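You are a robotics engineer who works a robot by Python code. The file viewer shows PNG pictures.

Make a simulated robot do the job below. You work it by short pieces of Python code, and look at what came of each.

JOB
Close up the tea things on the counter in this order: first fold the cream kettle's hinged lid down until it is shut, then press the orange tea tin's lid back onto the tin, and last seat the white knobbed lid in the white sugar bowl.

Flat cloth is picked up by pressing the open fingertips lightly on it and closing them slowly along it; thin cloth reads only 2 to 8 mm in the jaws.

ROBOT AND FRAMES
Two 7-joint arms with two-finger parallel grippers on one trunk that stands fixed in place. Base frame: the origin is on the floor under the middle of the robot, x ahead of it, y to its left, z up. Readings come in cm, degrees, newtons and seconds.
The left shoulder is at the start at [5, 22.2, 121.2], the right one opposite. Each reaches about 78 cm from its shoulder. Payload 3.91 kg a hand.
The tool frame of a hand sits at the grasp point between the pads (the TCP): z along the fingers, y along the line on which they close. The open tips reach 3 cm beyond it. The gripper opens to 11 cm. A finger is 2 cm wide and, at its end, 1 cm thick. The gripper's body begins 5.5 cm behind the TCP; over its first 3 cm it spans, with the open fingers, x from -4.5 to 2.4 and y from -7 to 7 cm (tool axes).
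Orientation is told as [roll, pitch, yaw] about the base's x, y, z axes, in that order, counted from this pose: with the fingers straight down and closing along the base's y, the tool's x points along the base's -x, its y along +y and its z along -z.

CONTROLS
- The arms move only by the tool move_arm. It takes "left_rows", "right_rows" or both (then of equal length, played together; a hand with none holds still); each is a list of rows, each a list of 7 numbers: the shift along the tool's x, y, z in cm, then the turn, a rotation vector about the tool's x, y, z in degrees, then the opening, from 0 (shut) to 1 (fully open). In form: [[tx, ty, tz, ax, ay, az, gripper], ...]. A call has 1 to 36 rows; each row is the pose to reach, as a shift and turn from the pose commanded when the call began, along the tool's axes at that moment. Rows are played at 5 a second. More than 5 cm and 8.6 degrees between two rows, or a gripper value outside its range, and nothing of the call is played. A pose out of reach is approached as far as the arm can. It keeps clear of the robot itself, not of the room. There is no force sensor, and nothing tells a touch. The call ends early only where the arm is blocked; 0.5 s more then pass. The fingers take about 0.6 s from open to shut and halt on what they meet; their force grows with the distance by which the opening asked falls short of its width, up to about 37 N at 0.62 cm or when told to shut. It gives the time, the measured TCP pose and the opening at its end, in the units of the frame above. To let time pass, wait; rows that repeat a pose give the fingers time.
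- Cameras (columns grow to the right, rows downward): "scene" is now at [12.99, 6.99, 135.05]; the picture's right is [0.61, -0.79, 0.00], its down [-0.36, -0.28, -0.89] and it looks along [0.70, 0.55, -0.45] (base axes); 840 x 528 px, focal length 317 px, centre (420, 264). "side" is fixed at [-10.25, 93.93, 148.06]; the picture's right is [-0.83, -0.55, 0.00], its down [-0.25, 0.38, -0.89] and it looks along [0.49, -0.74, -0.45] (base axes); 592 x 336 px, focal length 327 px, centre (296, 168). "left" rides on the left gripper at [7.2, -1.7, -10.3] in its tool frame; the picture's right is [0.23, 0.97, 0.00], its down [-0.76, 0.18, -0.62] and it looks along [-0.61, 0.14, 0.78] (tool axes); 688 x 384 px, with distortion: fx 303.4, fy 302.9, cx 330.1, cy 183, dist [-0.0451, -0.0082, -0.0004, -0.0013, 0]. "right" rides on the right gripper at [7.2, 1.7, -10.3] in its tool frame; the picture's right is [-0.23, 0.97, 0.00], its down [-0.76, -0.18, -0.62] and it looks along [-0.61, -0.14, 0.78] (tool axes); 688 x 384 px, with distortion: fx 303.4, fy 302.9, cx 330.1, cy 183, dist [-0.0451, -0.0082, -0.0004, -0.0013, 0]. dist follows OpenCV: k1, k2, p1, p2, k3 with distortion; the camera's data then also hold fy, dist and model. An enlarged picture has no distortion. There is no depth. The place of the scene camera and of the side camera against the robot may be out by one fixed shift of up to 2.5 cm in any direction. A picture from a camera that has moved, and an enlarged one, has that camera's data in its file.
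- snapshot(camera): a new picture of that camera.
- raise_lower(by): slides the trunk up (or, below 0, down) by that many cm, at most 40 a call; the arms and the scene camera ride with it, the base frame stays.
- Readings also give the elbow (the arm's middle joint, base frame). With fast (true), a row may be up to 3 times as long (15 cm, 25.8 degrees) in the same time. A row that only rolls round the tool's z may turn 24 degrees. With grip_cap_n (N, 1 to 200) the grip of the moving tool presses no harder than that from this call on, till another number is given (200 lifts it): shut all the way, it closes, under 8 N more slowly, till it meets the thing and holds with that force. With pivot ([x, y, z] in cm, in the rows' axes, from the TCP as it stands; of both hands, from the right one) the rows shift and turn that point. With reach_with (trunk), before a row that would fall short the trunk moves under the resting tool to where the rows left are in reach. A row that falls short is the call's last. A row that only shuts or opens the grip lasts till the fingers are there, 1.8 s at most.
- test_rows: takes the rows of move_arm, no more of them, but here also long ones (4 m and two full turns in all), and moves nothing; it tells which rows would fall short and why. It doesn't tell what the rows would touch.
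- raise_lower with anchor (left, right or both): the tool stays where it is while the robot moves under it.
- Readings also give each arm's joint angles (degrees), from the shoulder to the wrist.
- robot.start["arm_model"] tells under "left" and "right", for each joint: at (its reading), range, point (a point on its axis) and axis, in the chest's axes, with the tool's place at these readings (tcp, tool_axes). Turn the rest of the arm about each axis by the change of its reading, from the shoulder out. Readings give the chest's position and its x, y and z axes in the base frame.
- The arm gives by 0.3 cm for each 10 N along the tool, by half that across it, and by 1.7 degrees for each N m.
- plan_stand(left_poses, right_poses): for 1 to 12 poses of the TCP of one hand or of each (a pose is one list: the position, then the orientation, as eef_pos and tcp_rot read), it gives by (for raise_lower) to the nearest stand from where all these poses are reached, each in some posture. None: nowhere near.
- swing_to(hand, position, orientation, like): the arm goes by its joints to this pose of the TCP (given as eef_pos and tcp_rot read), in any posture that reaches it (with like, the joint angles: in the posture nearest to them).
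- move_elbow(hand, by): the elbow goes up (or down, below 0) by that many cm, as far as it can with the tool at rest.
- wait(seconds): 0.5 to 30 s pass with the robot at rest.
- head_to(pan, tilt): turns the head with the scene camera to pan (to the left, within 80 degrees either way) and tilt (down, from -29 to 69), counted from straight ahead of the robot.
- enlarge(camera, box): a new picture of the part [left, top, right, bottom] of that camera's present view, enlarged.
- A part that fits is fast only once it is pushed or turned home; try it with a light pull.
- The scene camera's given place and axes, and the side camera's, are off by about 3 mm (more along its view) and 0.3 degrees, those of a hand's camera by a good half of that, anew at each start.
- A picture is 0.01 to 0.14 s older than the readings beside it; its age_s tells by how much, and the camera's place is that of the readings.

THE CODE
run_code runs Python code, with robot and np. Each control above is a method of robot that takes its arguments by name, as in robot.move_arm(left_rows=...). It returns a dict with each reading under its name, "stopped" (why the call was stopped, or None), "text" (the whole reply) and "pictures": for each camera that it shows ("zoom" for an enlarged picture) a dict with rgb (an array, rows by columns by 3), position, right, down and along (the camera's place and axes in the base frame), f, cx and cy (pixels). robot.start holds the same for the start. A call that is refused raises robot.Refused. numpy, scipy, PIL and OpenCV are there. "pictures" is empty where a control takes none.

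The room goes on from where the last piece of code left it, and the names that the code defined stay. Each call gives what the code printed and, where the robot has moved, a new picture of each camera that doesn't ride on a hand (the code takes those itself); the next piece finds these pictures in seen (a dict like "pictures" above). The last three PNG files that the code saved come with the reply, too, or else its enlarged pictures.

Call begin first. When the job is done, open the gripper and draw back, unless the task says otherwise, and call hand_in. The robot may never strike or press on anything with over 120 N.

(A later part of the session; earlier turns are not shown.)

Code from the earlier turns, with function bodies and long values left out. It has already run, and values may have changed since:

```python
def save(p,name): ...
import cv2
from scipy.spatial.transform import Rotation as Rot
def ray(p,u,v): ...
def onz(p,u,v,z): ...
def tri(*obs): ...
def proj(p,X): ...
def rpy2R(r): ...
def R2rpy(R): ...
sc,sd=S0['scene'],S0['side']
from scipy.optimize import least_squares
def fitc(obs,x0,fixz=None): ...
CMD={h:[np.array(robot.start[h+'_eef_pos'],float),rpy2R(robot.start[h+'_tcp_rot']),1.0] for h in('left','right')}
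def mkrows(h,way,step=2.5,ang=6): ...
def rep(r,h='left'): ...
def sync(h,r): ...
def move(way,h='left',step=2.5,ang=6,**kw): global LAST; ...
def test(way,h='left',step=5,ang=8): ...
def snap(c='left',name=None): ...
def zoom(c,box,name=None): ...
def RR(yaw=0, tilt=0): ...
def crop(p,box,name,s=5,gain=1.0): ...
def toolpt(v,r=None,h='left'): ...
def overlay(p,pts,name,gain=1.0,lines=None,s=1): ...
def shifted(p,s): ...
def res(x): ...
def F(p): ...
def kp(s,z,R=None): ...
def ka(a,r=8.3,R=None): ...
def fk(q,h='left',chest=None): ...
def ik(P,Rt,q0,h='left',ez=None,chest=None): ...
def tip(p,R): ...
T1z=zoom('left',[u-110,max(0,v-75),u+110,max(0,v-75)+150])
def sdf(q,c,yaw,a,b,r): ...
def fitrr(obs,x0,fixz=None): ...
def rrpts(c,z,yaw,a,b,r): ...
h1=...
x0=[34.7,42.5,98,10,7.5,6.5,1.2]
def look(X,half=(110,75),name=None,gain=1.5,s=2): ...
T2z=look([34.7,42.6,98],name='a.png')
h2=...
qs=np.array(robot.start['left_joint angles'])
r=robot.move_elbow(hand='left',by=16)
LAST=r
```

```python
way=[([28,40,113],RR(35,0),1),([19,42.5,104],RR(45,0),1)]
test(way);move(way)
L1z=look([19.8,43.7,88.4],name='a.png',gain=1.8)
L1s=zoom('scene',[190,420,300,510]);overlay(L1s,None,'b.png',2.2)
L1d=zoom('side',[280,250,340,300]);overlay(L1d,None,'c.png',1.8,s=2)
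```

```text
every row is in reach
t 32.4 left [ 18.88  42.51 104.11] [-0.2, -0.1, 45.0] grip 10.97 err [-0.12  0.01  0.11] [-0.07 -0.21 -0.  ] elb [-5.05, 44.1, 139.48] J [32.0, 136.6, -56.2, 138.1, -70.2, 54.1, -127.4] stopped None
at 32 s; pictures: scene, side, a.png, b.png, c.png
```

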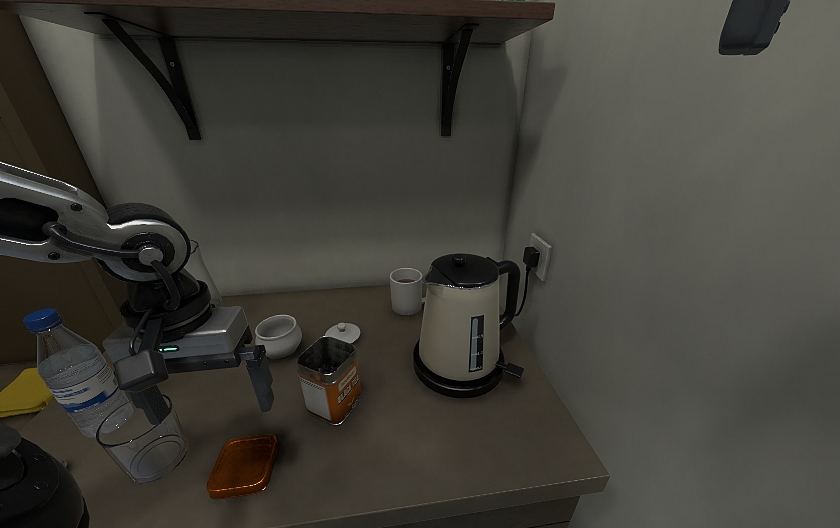

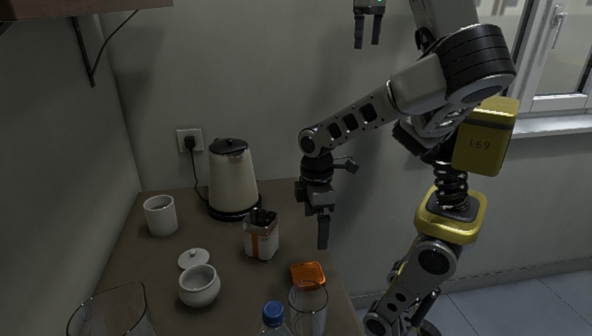

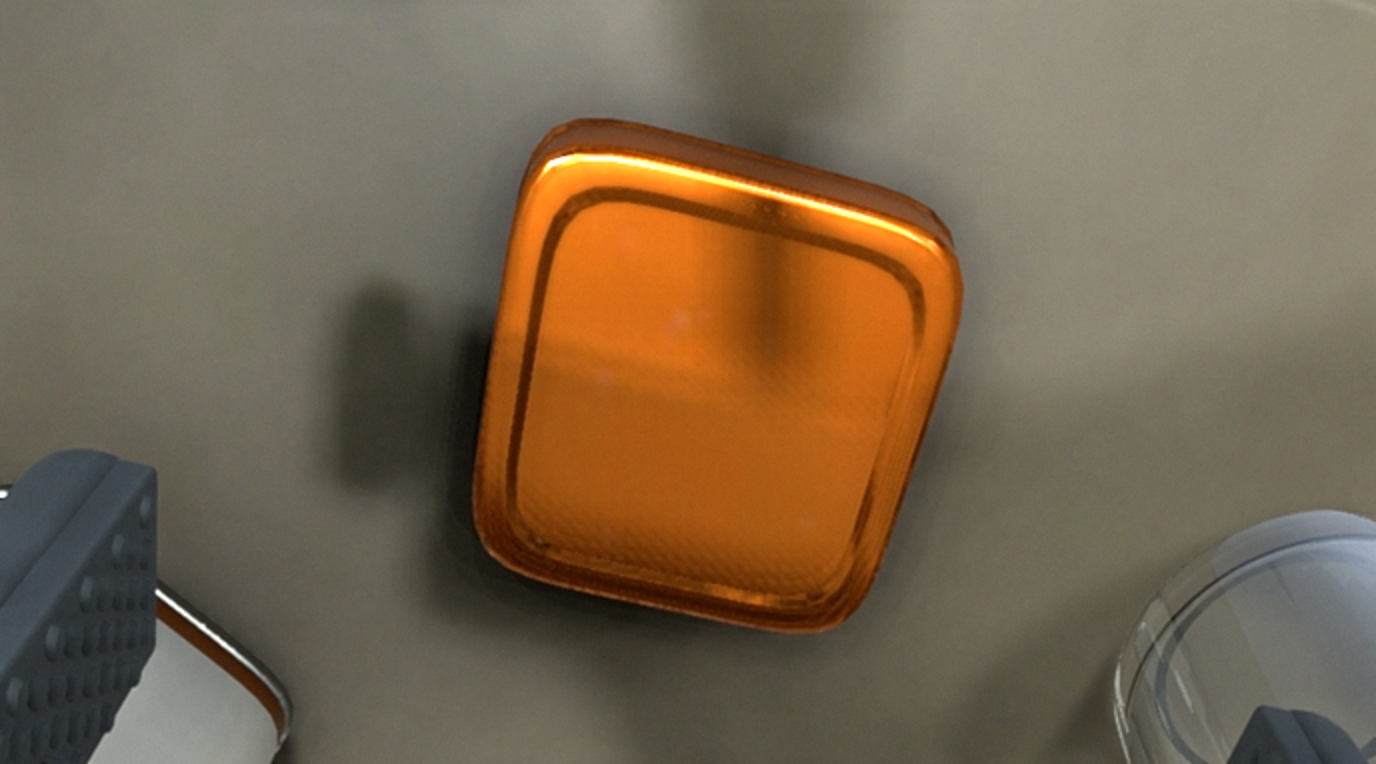

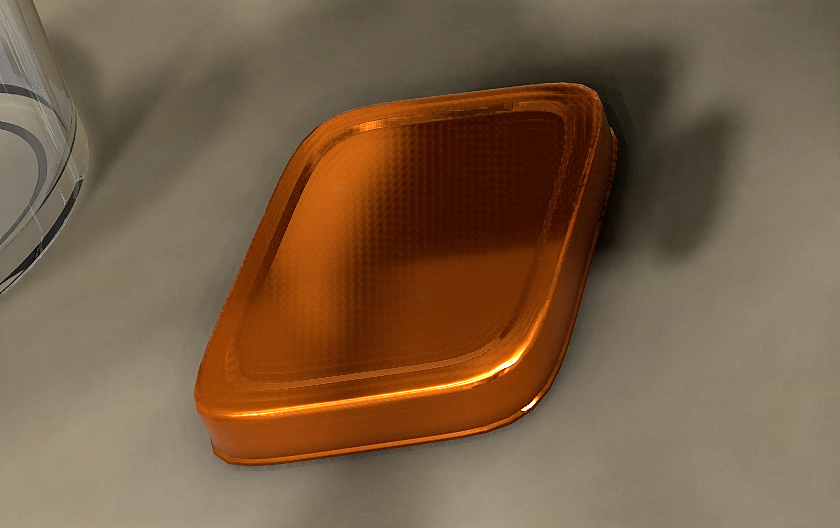

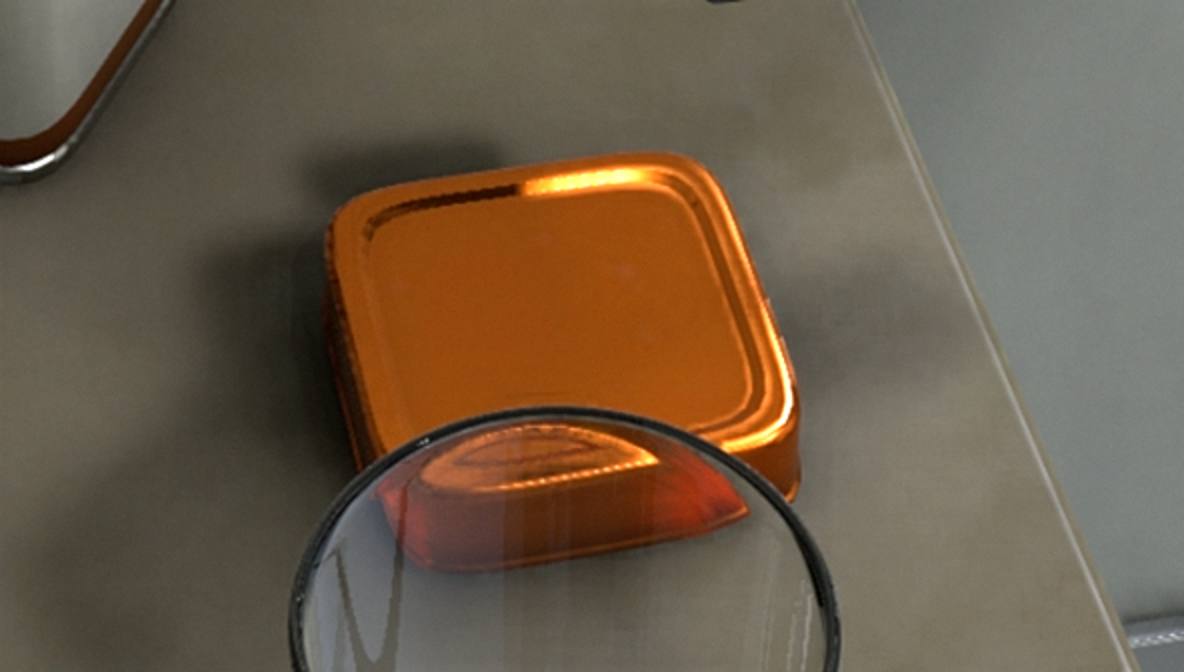

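```python
move([([16,39.5,98.5],RR(45,0),1)])
L2z=look([19.8,43.7,88.0],name='a.png',gain=1.8)
def omask(p):
    a=p['rgb'].astype(float);a=cv2.GaussianBlur(a,(0,0),0.8)
    m=((a[...,0]-a[...,2])/(a[...,0]+a[...,2]+8)>0.33).astype(np.uint8)
    m=cv2.morphologyEx(m,cv2.MORPH_CLOSE,np.ones((5,5),np.uint8))
    return m
def contour(p,X):
    m=omask(p);n,lab=cv2.connectedComponents(m);u,v=proj(p,X)[0].astype(int)
    c=max(cv2.findContours((lab==lab[v,u]).astype(np.uint8),cv2.RETR_EXTERNAL,cv2.CHAIN_APPROX_NONE)[0],key=len)[:,0,:]
    return c+0.5
dirs=np.stack([np.cos(np.radians(np.arange(0,360,5))),np.sin(np.radians(np.arange(0,360,5)))],1)
def lidmodel(x):
    cx,cy,z0,yaw,a,r,hh=x
    return np.vstack([rrpts([cx,cy],z0+0.05,yaw,a+0.06,a+0.06,r),rrpts([cx,cy],z0+hh-0.2,yaw,a,a,r),rrpts([cx,cy],z0+hh,yaw,a-0.4,a-0.4,r-0.2)])
def fitlid(ps,x0,fix={}):
    cs=[contour(p,[x0[0],x0[1],x0[2]+1.3]) for p in ps]
    def f(x):
        x=x.copy()
        for k,v in fix.items():x[k]=v
        return np.concatenate([((proj(p,lidmodel(x))@dirs.T).max(0)-(c@dirs.T).max(0)-0.5) for p,c in zip(ps,cs)])
    s=least_squares(f,x0,loss='soft_l1');x=s.x
    for k,v in fix.items():x[k]=v
    return x,np.sqrt((s.fun**2).mean())
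xl0=np.array([19.8,43.7,86.9,45,7.6,1.5,1.6])
print(fitlid([L1z,L2z],xl0));print(fitlid([L1z,L2z,F(L1s)],xl0))
for p in(L1z,L2z,F(L1s)):print(fitlid([p],xl0,{2:86.9}))
```

```text
t 33.2 left [ 16.94  40.72 100.25] [-0.1, 0.1, 45.0] grip 10.97 err [0.94 1.22 1.75] [-0.14 -0.    0.  ] elb [-3.53, 44.56, 138.99] J [28.7, 135.1, -62.6, 143.7, -81.6, 45.9, -119.1] stopped None
(array([19.86, 44.45, 85.91, 45.36,  7.91,  1.43,  1.81]), np.float64(1.6182126181516931))
(array([19.8 , 44.29, 86.33, 45.22,  7.76,  1.39,  1.83]), np.float64(1.6894970196036014))
(array([19.73, 44.08, 86.9 , 45.36,  7.56,  1.33,  1.87]), np.float64(0.6949102981421194))
(array([19.52, 44.07, 86.9 , 45.44,  7.55,  1.32,  1.8 ]), np.float64(0.6182446728360926))
(array([19.72, 43.83, 86.9 , 45.22,  7.65,  1.35,  1.84]), np.float64(0.9354890821224511))
at 33 s; pictures: scene, side, a.png
```

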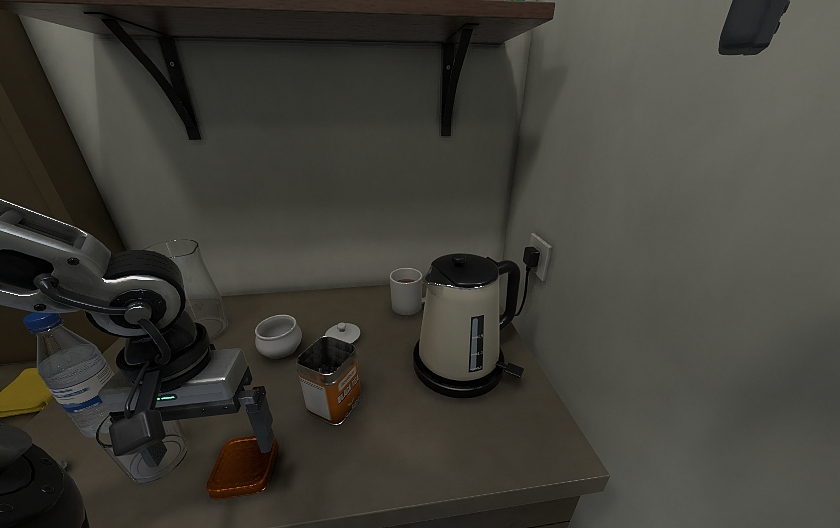

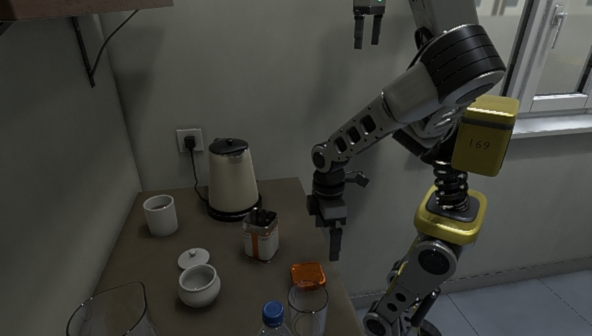

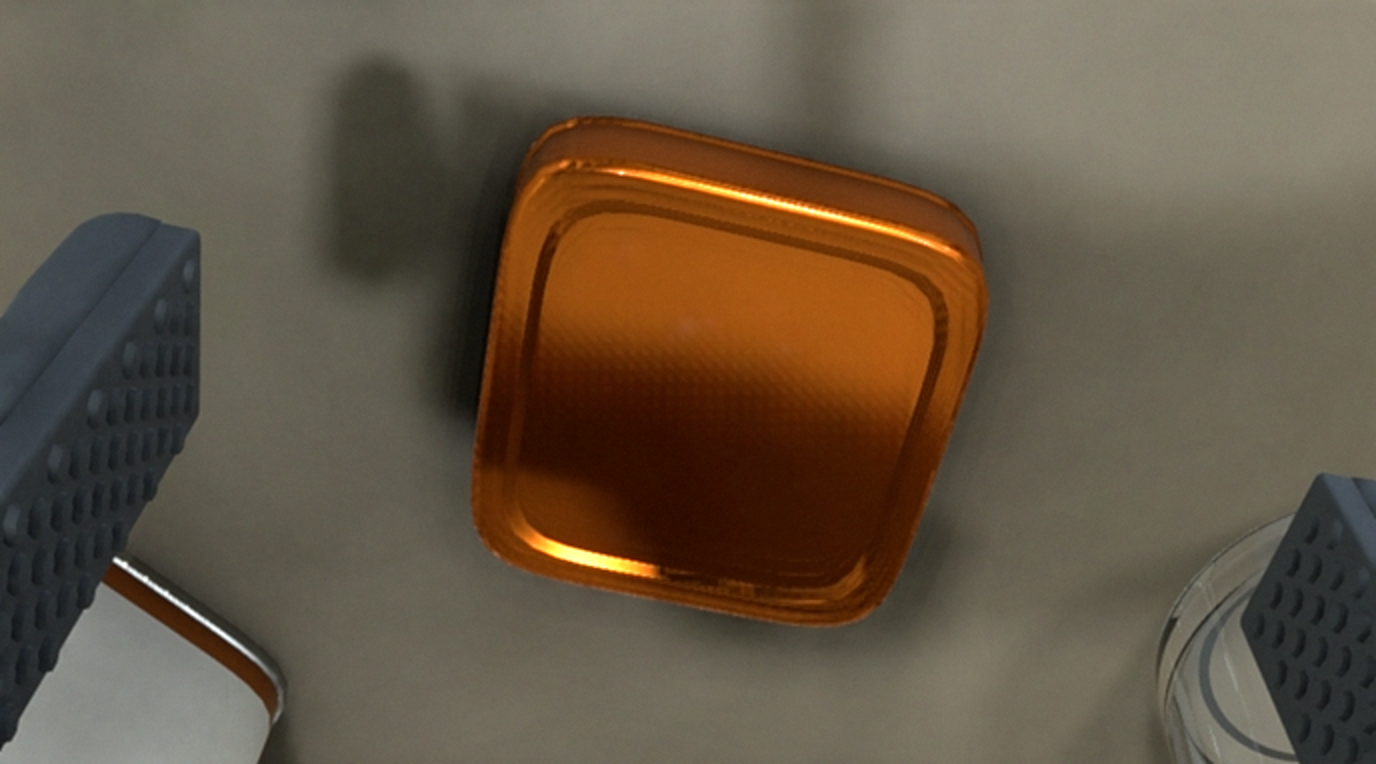

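```python
print(LAST['text'][-200:])
sync('left',LAST)
Rl=RR(45.4,0);PL=np.array([19.7,44.0,0])
def fix(h='left',tol=0.0):
    # re-reference the tracked command to the measured pose (free air only) and go again to the target
    tgt=[CMD[h][0].copy(),CMD[h][1].copy()];sync(h,LAST)
    return move([(tgt[0],tgt[1],None,2)],h)
move([(PL+[0,0,99],Rl,0.88)])
fix()
move([(PL+[0,0,93.5],Rl,0.88)],step=1.5)
L3=snap('left');overlay(L3,None,'a.png',1.5,s=2,lines=[rrpts(PL,88.7,45.4,7.56,7.56,1.33)])
print(fitlid([L3],xl0,{2:86.9}))
```

```text
.0, -300.0]
trunk travel left (down, up): [-45.4, 2.9]
chest position: [-0.01, -0.08, 121.34]
chest axes: [[1.0, 0.0, -0.0001], [0.0, 1.0, -0.0001], [0.0001, 0.0001, 1.0]]
head pan, tilt: [37.3, 26.6]
t 34.0 left [19.76 44.07 99.11] [-0.2, 0.4, 45.5] grip 9.69 err [0.06 0.07 0.11] [-0.43  0.14  0.1 ] elb [-1.86, 46.42, 137.05] J [26.7, 128.5, -60.8, 134.1, -79.8, 48.1, -122.8] stopped None
t 34.9 left [19.65 43.89 98.97] [0.2, -0.4, 45.5] grip 9.69 err [-0.05 -0.11 -0.03] [ 0.43 -0.14  0.1 ] elb [-1.67, 46.67, 137.04] J [26.3, 128.7, -60.8, 135.0, -81.4, 47.5, -121.1] stopped None
t 36.2 left [19.65 43.73 93.63] [0.2, -0.4, 45.5] grip 9.69 err [-0.05 -0.27  0.13] [ 0.43 -0.14  0.1 ] elb [1.03, 48.8, 134.02] J [20.8, 119.8, -64.8, 132.1, -94.6, 42.1, -112.2] stopped None
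(array([19.7 , 44.22, 86.9 , 45.1 ,  7.54,  1.4 ,  1.92]), np.float64(0.4866827148082961))
at 36 s; pictures: scene, side, a.png
```

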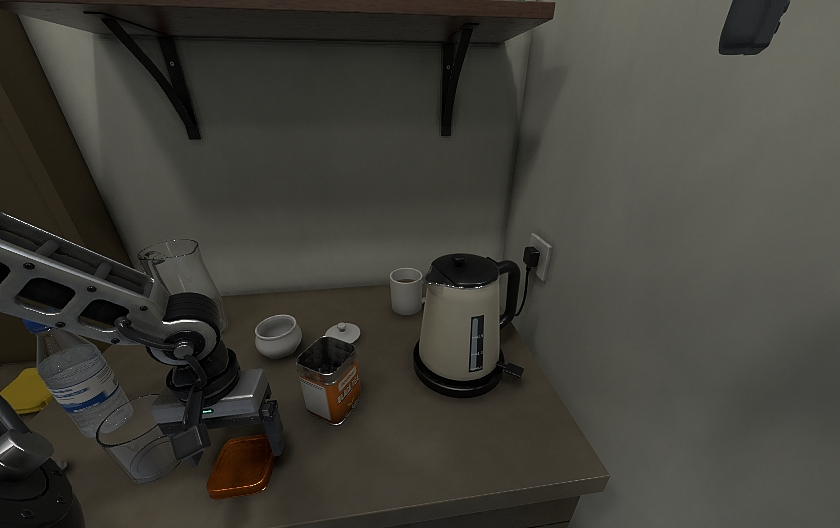

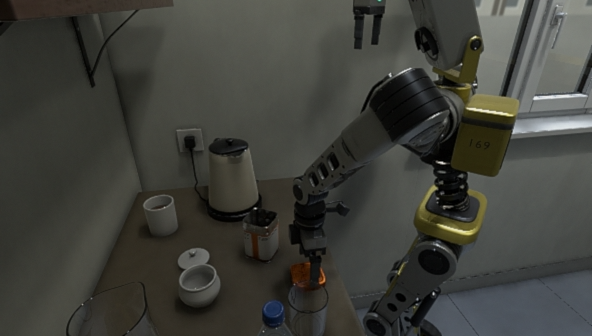

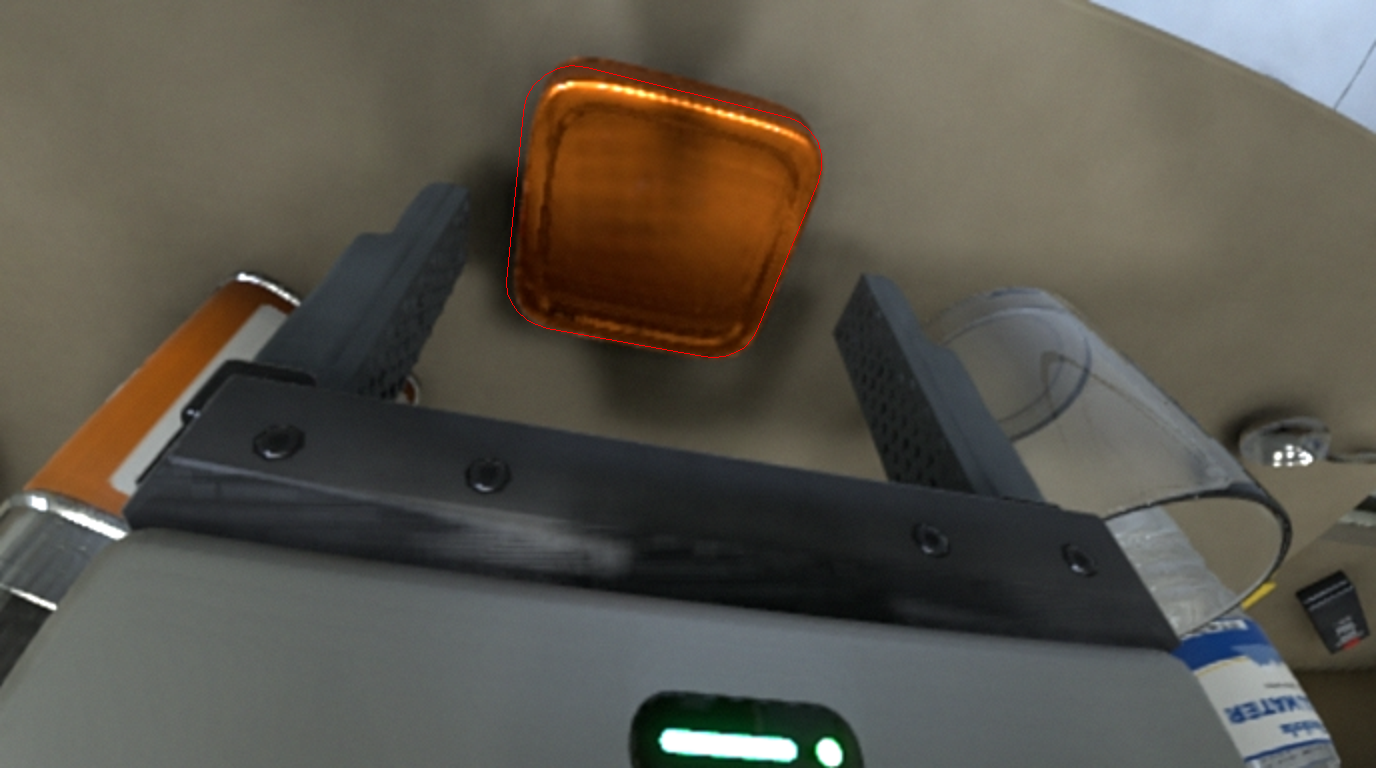

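```python
gr=np.array([(1120,514),(1180,497),(1235,491),(1275,507),(1289,540),(1270,580),(1230,612),(1190,632)])/2
gs=[(102,430),(112,407),(135,394),(160,389),(176,397),(172,414),(150,432),(120,443)]
print(fitc([(L3,gr),(F(sc),gs)],[12.6,55,96,4.2]))
PL=np.array([19.73,44.35,0])
move([(PL+[0,0,91.5],Rl,0.85)],step=1)
L4=snap('left');print(fitlid([L4],xl0,{2:86.9}));overlay(L4,None,'a.png',1.5,s=2)
overlay(zoom('scene',[90,380,310,520]),None,'b.png',2)
overlay(zoom('side',[270,220,350,330]),None,'c.png',1.8,s=2)
```

```text
(array([12.63, 55.44, 95.99,  4.13]), np.float64(0.5570194667027843))
t 37.1 left [19.58 44.28 91.48] [0.2, -0.4, 45.5] grip 9.39 err [-0.15 -0.07 -0.02] [ 0.43 -0.14  0.1 ] elb [2.03, 49.75, 132.54] J [19.3, 116.4, -66.2, 129.9, -98.6, 40.6, -110.1] stopped None
(array([19.53, 44.02, 86.9 , 45.12,  7.53,  1.37,  1.88]), np.float64(0.6249883233649259))
at 37 s; pictures: scene, side, a.png, b.png, c.png
```

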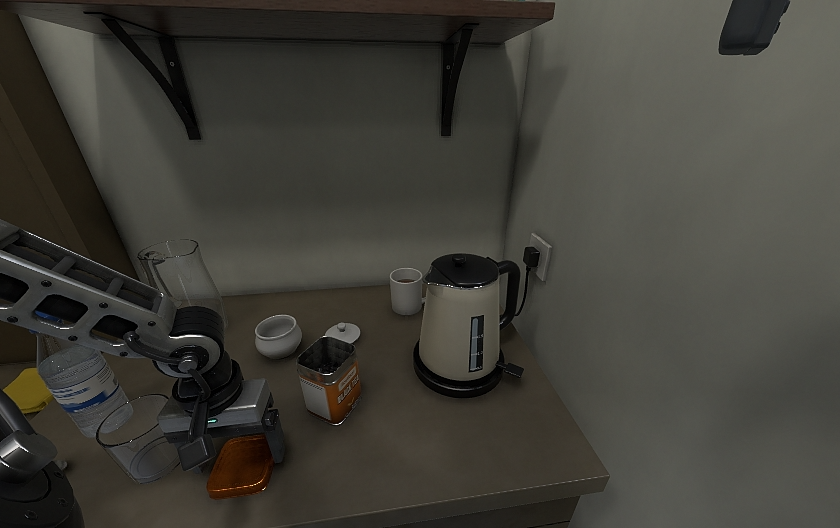

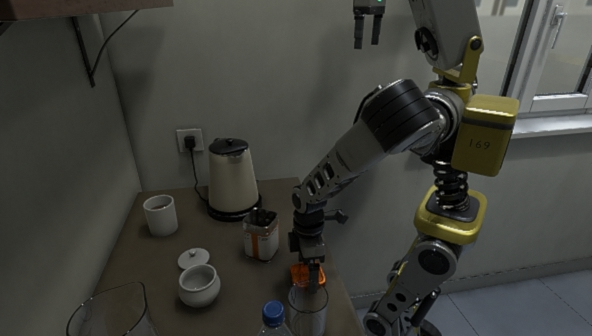

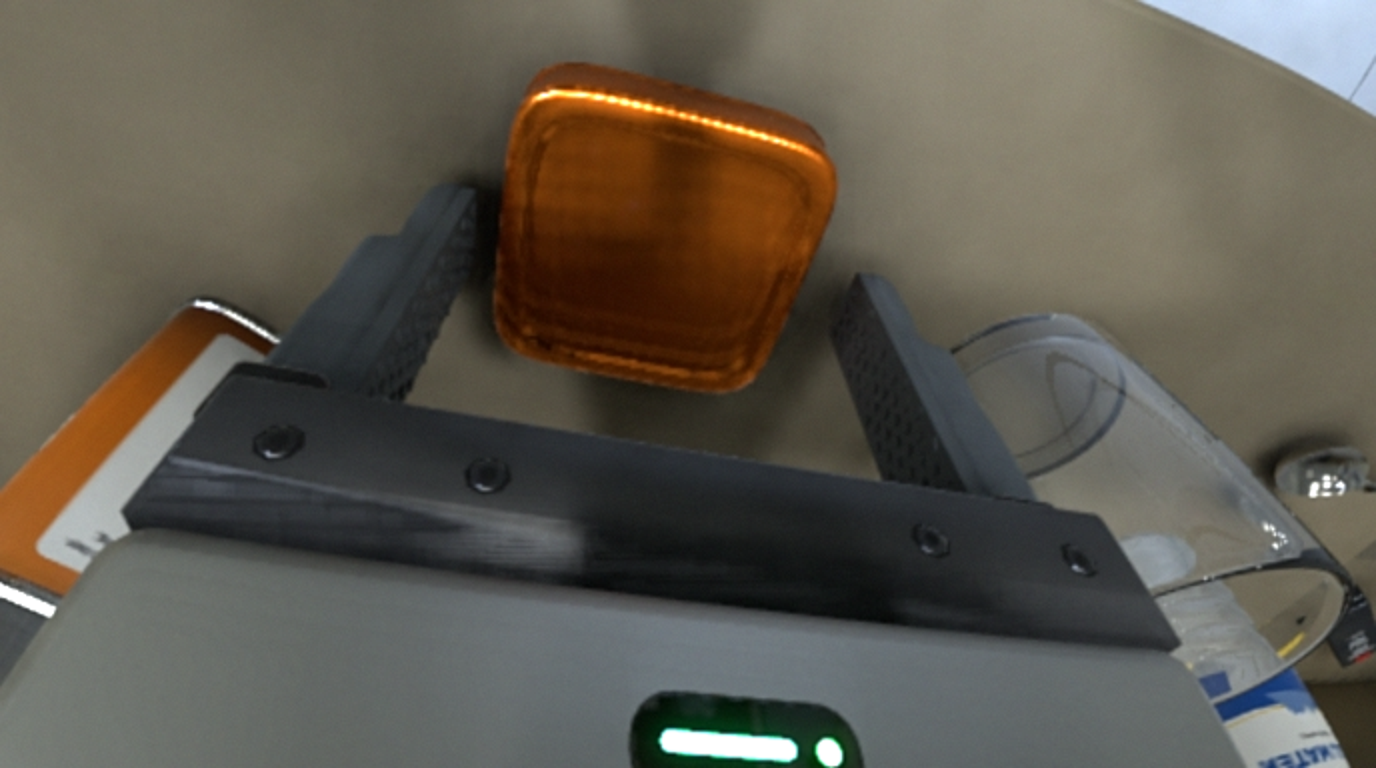

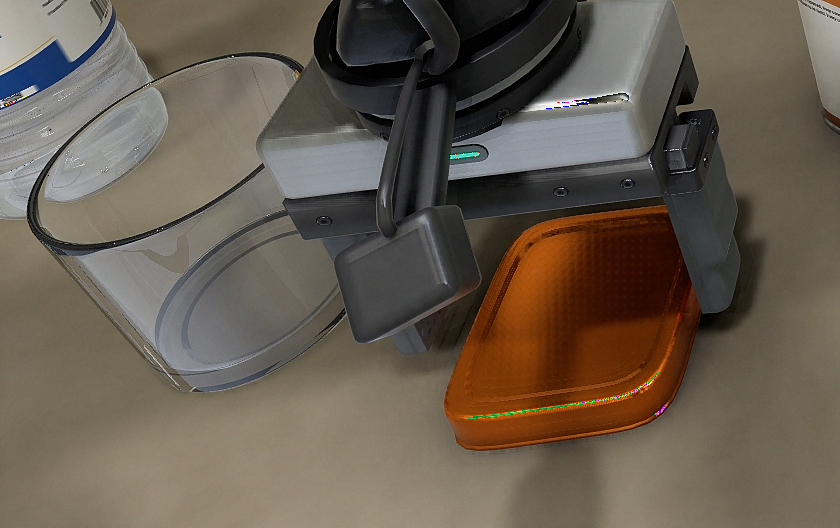

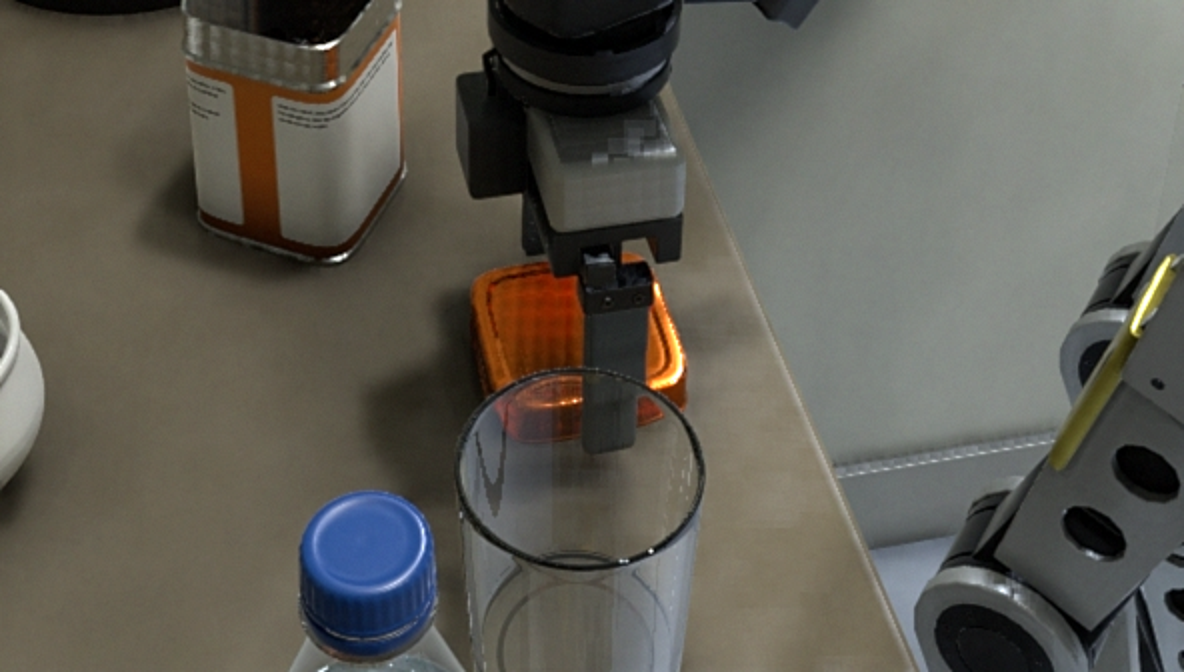

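```python
PL=np.array([19.7,44.2,0])
move([(PL+[0,0,90.4],Rl,0.85,3)],step=1)
r=robot.wait(seconds=0.5);LAST=r;rep(r)
L5=snap('left');xl,e=fitlid([L5],xl0,{2:86.9});print(xl,e,xl[:2]-r['left_eef_pos'][:2])
overlay(zoom('scene',[190,410,310,510]),None,'b.png',2.0)
```

```text
t 38.2 left [19.71 44.06 90.34] [0.1, -0.4, 45.5] grip 9.39 err [ 0.01 -0.14 -0.06] [ 0.36 -0.21  0.1 ] elb [2.48, 50.13, 131.52] J [18.6, 114.4, -66.9, 129.2, -101.4, 40.1, -108.0] stopped None
t 38.7 left [19.71 44.07 90.34] [0.2, -0.4, 45.5] grip 9.39 err [ 0.01 -0.13 -0.06] [ 0.43 -0.14  0.1 ] elb [2.48, 50.13, 131.52] J [18.6, 114.4, -66.9, 129.2, -101.4, 40.1, -108.0] stopped None
[19.64 43.94 86.9  45.25  7.48  1.37  1.92] 0.6943936081544654 [-0.07 -0.13]
at 39 s; pictures: scene, side, b.png
```

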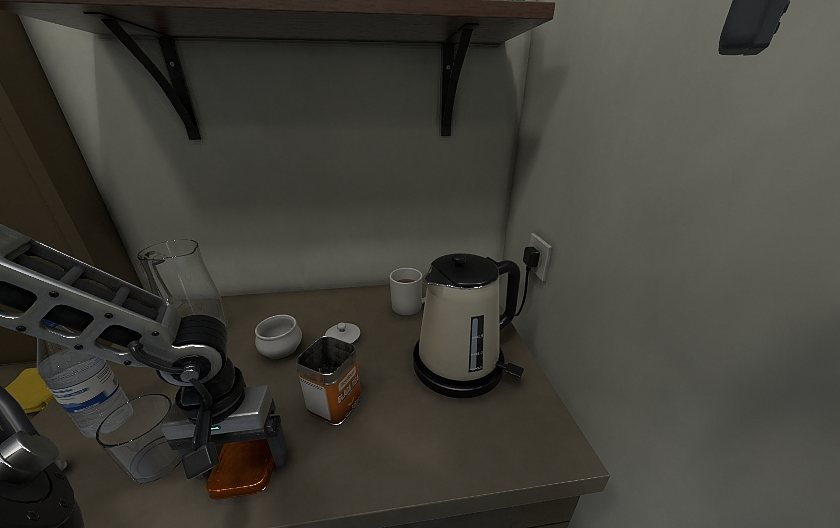

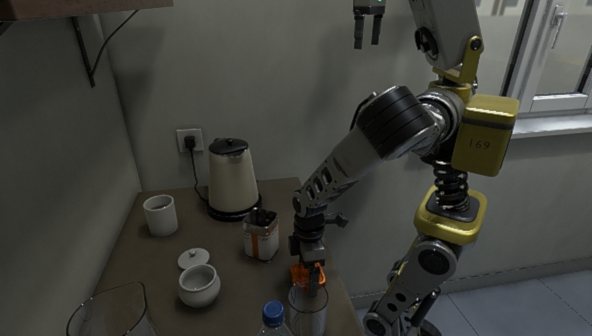

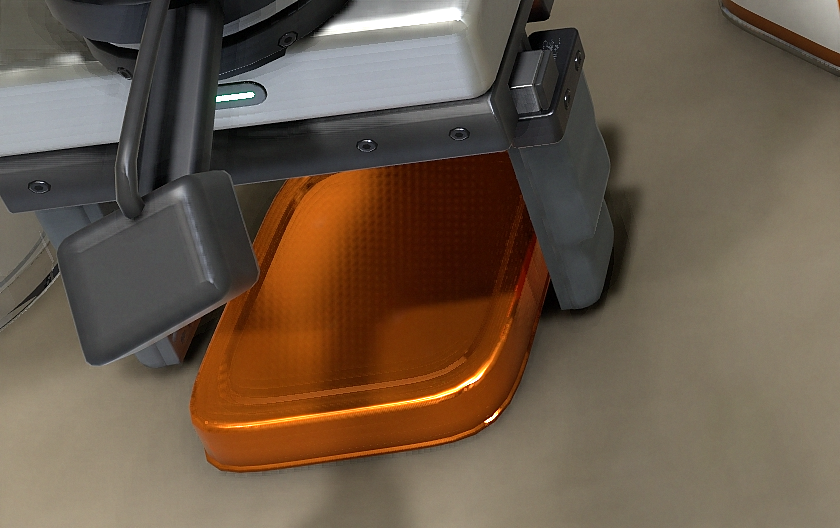

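```python
move([(None,None,0.74,2)])
r=move([(None,None,0.0,1),(None,None,0.0,2)],grip_cap_n=22)
G0=snap('left');print(fitlid([G0],xl0,{2:86.9}))
ZG=r['left_eef_pos'][2]
move([(PL+[0,0,96],Rl,0)],step=1.5)
G1=snap('left');overlay(G1,None,'a.png',1.5,s=2)
overlay(zoom('scene',[170,370,320,500]),None,'b.png',2.0)
```

```text
t 39.4 left [19.71 44.07 90.34] [0.2, -0.4, 45.5] grip 8.15 err [ 0.01 -0.13 -0.06] [ 0.43 -0.14  0.1 ] elb [2.48, 50.13, 131.52] J [18.6, 114.4, -66.9, 129.2, -101.4, 40.2, -108.0] stopped None
t 40.2 left [19.71 44.07 90.34] [0.2, -0.4, 45.5] grip 8.1 err [ 0.01 -0.13 -0.06] [ 0.43 -0.14  0.1 ] elb [2.48, 50.13, 131.52] J [18.6, 114.4, -66.8, 129.2, -101.4, 40.2, -108.0] stopped None
(array([19.48, 44.13, 86.9 , 45.09,  7.52,  1.41,  1.88]), np.float64(0.7219098279448202))
t 41.4 left [19.6  44.04 96.07] [0.2, -0.5, 45.5] grip 8.1 err [-0.1  -0.16  0.07] [ 0.5  -0.21  0.1 ] elb [0.01, 47.91, 135.73] J [22.5, 124.4, -62.9, 133.4, -87.9, 43.6, -117.1] stopped None
at 41 s; pictures: scene, side, a.png, b.png
```

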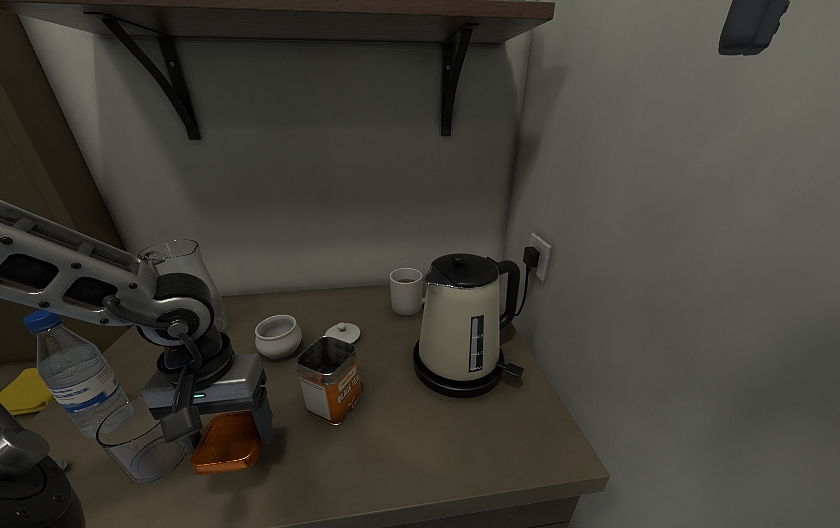

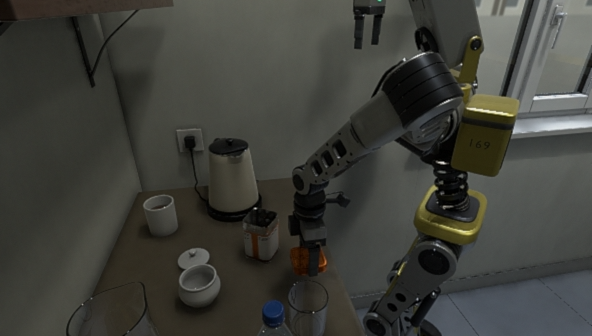

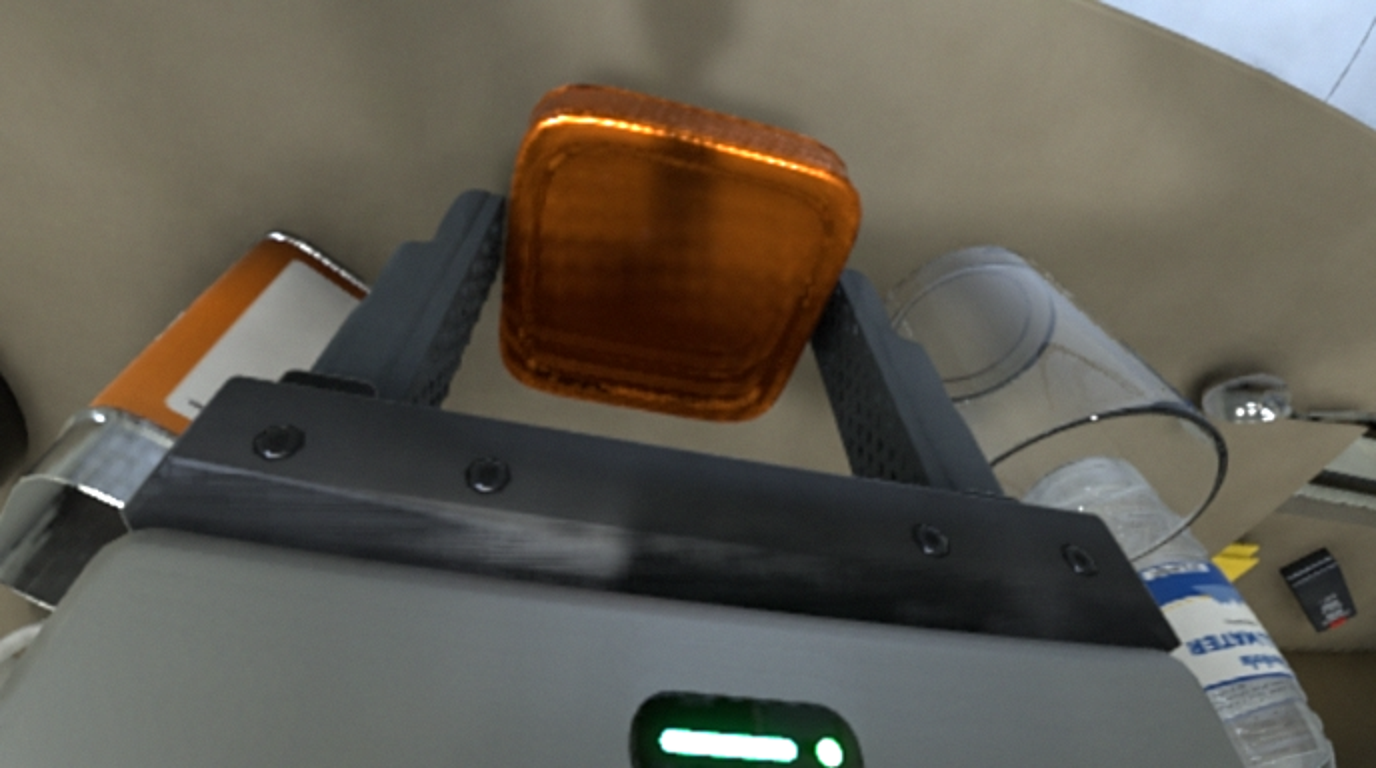

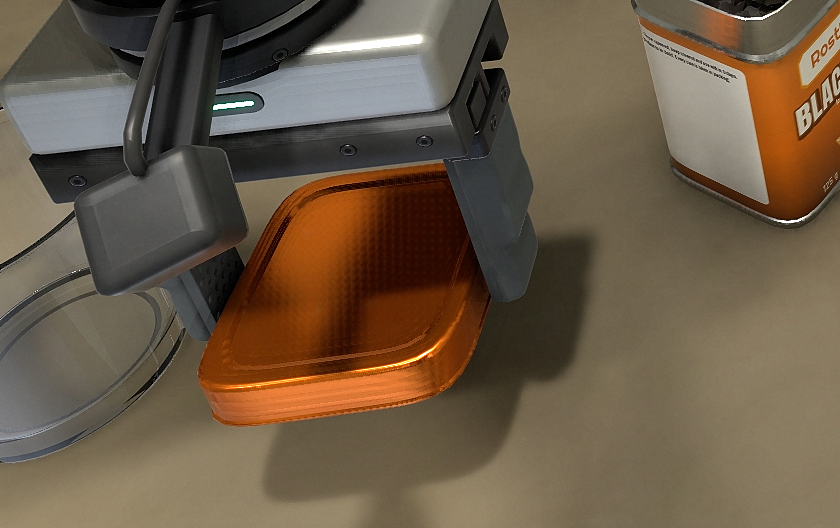

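```python
PT=np.array([34.75,42.65,0]);Rt=RR(12.1,0)
DZ=ZG-86.9
way=[(PL+[0.5,-0.3,105.5],Rl,0),(PT+[0,0,106],Rt,0),(PT+[0,0,98+2+DZ],Rt,0)]
test(way);move(way,step=2,ang=5)
r=robot.wait(seconds=0.5);LAST=r
def trio(gain=1.8):
    a=zoom('scene',[275,300,385,425]);b=zoom('side',[232,190,292,266]);c=zoom('left',[225,0,465,225])
    overlay(a,None,'a.png',gain);overlay(b,None,'b.png',gain,s=2);overlay(c,None,'c.png',1.5,s=2)
    return a,b,c
A1,B1,C1=trio()
```

```text
every row is in reach
t 44.8 left [ 34.77  42.3  103.36] [0.6, -0.4, 12.2] grip 8.1 err [ 0.02 -0.35 -0.08] [ 0.67 -0.26  0.1 ] elb [8.13, 50.68, 130.33] J [-7.0, 108.1, -3.3, 112.7, -77.6, 73.5, -146.1] stopped None
at 45 s; pictures: scene, side, a.png, b.png, c.png
```

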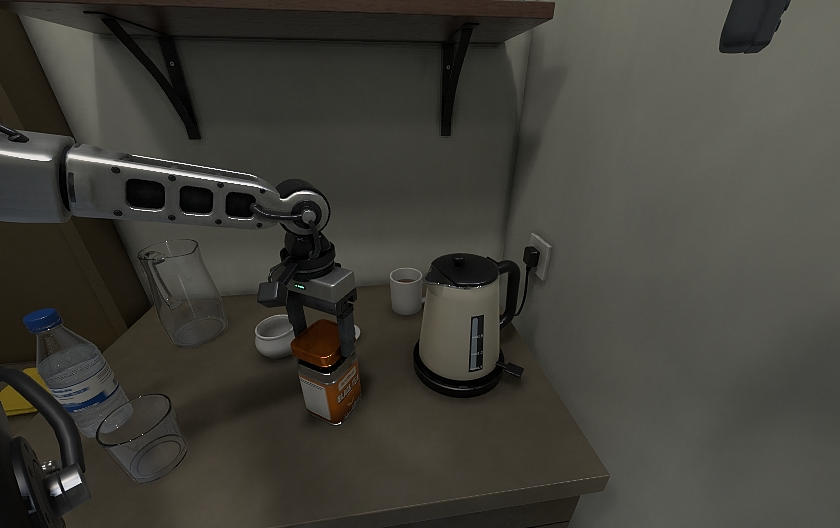

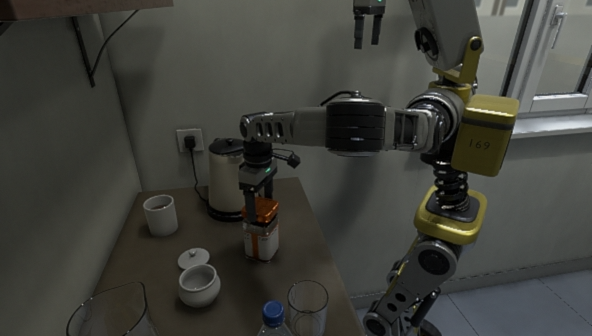

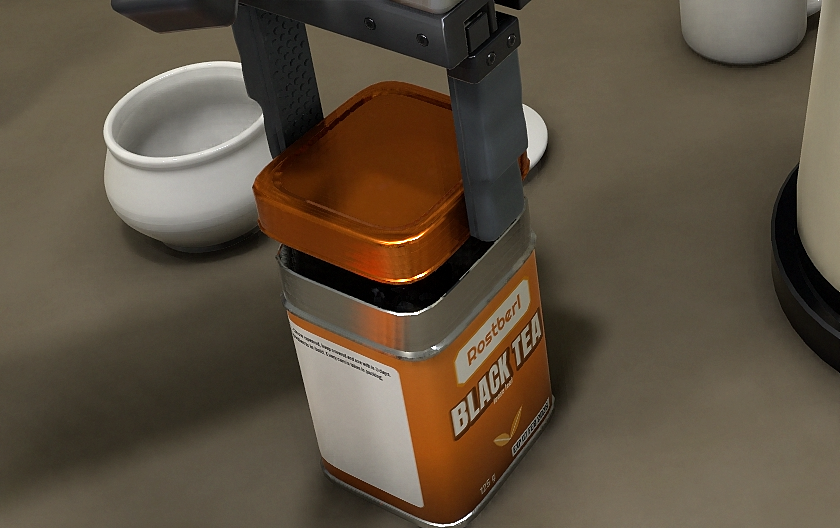

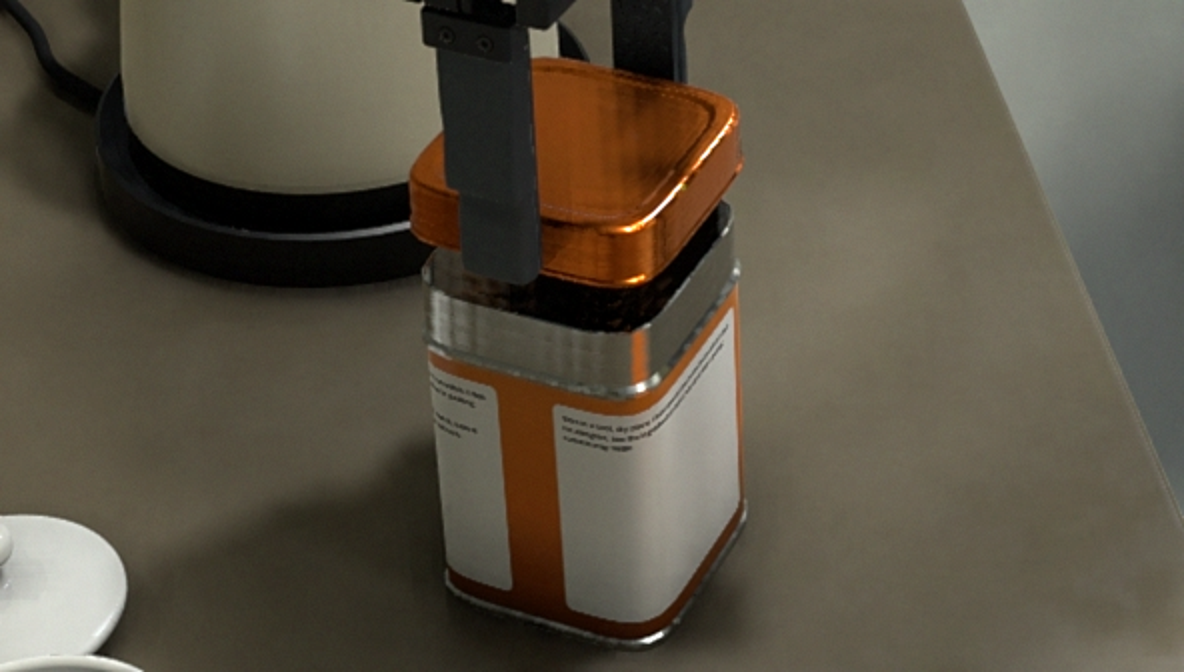

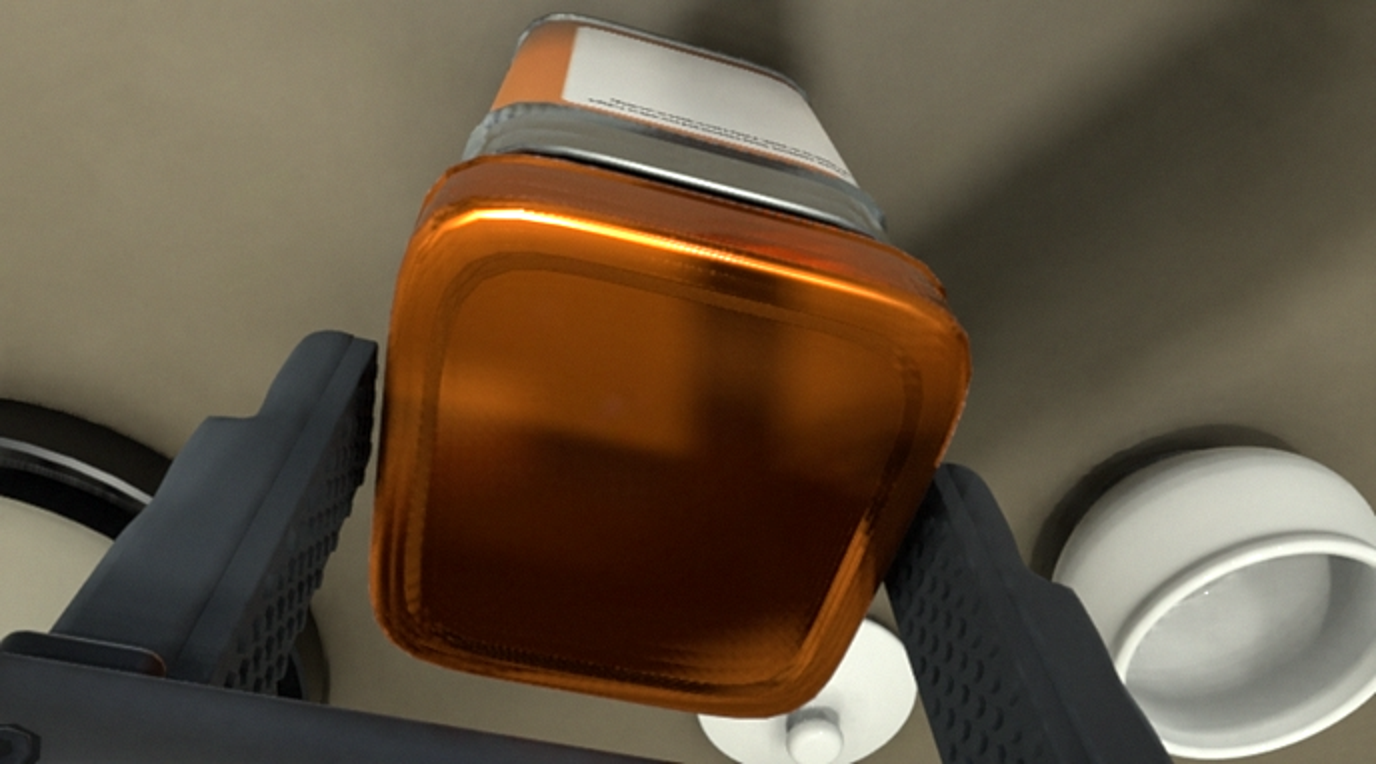

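```python
def fitsq(obs,x0,a,r):
    f=lambda x:np.array([sdf(onz(p,*uv,x[2]),x[:2],x[3],a,a,r) for p,pts in obs for uv in pts])
    s=least_squares(f,x0);return s.x,round(np.sqrt((s.fun**2).mean()),3)
la=[(262,230),(285,244),(330,263),(375,281),(400,285),(425,279),(450,257),(467,240),(529,168)]
ta=[(278,255),(287,268),(330,287),(375,307),(405,315),(430,308),(470,268),(495,241),(524,210)]
lb=np.array([(412,232),(430,245),(455,251),(545,276),(600,286),(635,286),(660,272),(700,223),(743,168)])/2
tb=np.array([(424,268),(440,290),(500,308),(560,323),(610,333),(640,327),(665,300),(710,245),(731,212)])/2
xl_,e1=fitsq([(F(A1),la),(F(B1),lb)],[34.7,42.5,100,12],7.62,1.4)
xt_,e2=fitsq([(F(A1),ta),(F(B1),tb)],[34.7,42.5,98,12],7.24,1.33)
print(xl_,e1,xt_,e2,xt_-xl_)
for P,l,t in((A1,la,ta),(B1,lb,tb)):
    a,_=fitsq([(F(P),l)],xl_,7.62,1.4);b,_=fitsq([(F(P),t)],xt_,7.24,1.33);print(a,b,b-a)
lc=np.array([(435,183),(470,158),(510,153),(600,169),(700,195),(800,220),(880,241),(920,262),(942,290)])/2
tcp_=np.array(LAST['left_eef_pos'])
print('lid by hand cam',fitlid([C1],np.array([34.7,42.5,tcp_[2]-DZ,12,7.55,1.4,1.88]),{2:tcp_[2]-DZ}))
overlay(C1,None,'c.png',1.5,s=2,lines=[rrpts([34.72,42.72],z,11.9,a,a,1.35) for z,a in((98,7.22),(96.2,7.55),(86.95,7.5))])
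```

```text
[ 34.72  42.37 100.    11.61] 0.109 [34.8  42.44 98.36 11.4 ] 0.121 [ 0.08  0.07 -1.63 -0.21]
[ 34.53  42.24 100.11  11.87] [34.9  42.85 97.87 11.23] [ 0.38  0.6  -2.24 -0.64]
[ 34.18  43.22 100.81  11.65] [35.52 41.82 97.72 10.97] [ 1.34 -1.4  -3.09 -0.68]
lid by hand cam (array([34.62, 42.81, 99.89, 12.27,  7.48,  1.3 ,  1.87]), np.float64(0.7756103230396895))
at 45 s; pictures: c.png
```

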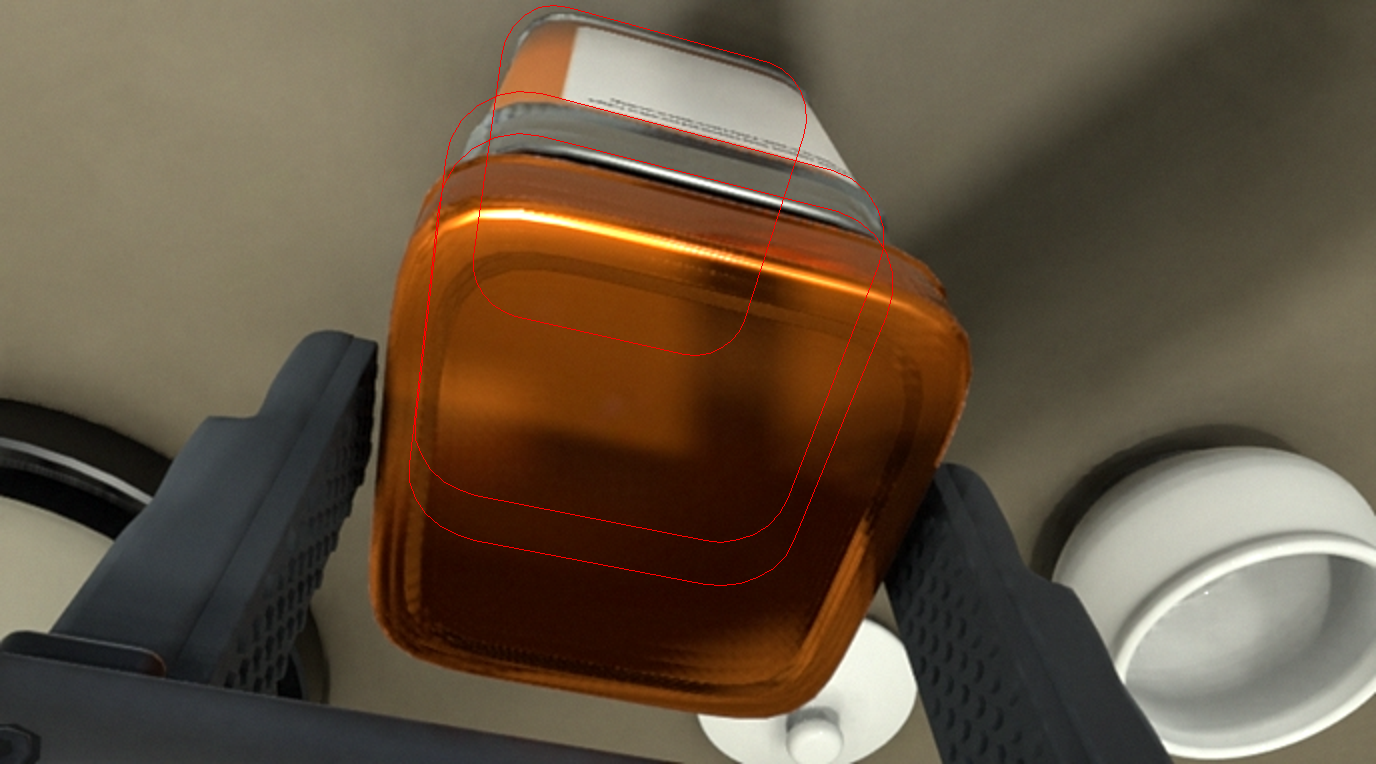

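```python
PT=PT+[0.13,0.05,0]
Rt=Rot.from_euler('x',-0.35,degrees=True).as_matrix()@RR(11.75,0)
move([(PT+[0,0,98+0.6+DZ],Rt,0)],step=0.5)
r=robot.wait(seconds=0.5);LAST=r
A2,B2,C2=trio()
```

```text
t 46.2 left [ 34.85  42.54 101.99] [0.2, 0.1, 11.7] grip 8.1 err [-0.03 -0.16 -0.05] [ 0.53  0.14 -0.05] elb [8.63, 50.43, 129.43] J [-10.3, 107.3, -2.3, 112.1, -78.7, 72.1, -146.7] stopped None
at 47 s; pictures: scene, side, a.png, b.png, c.png
```

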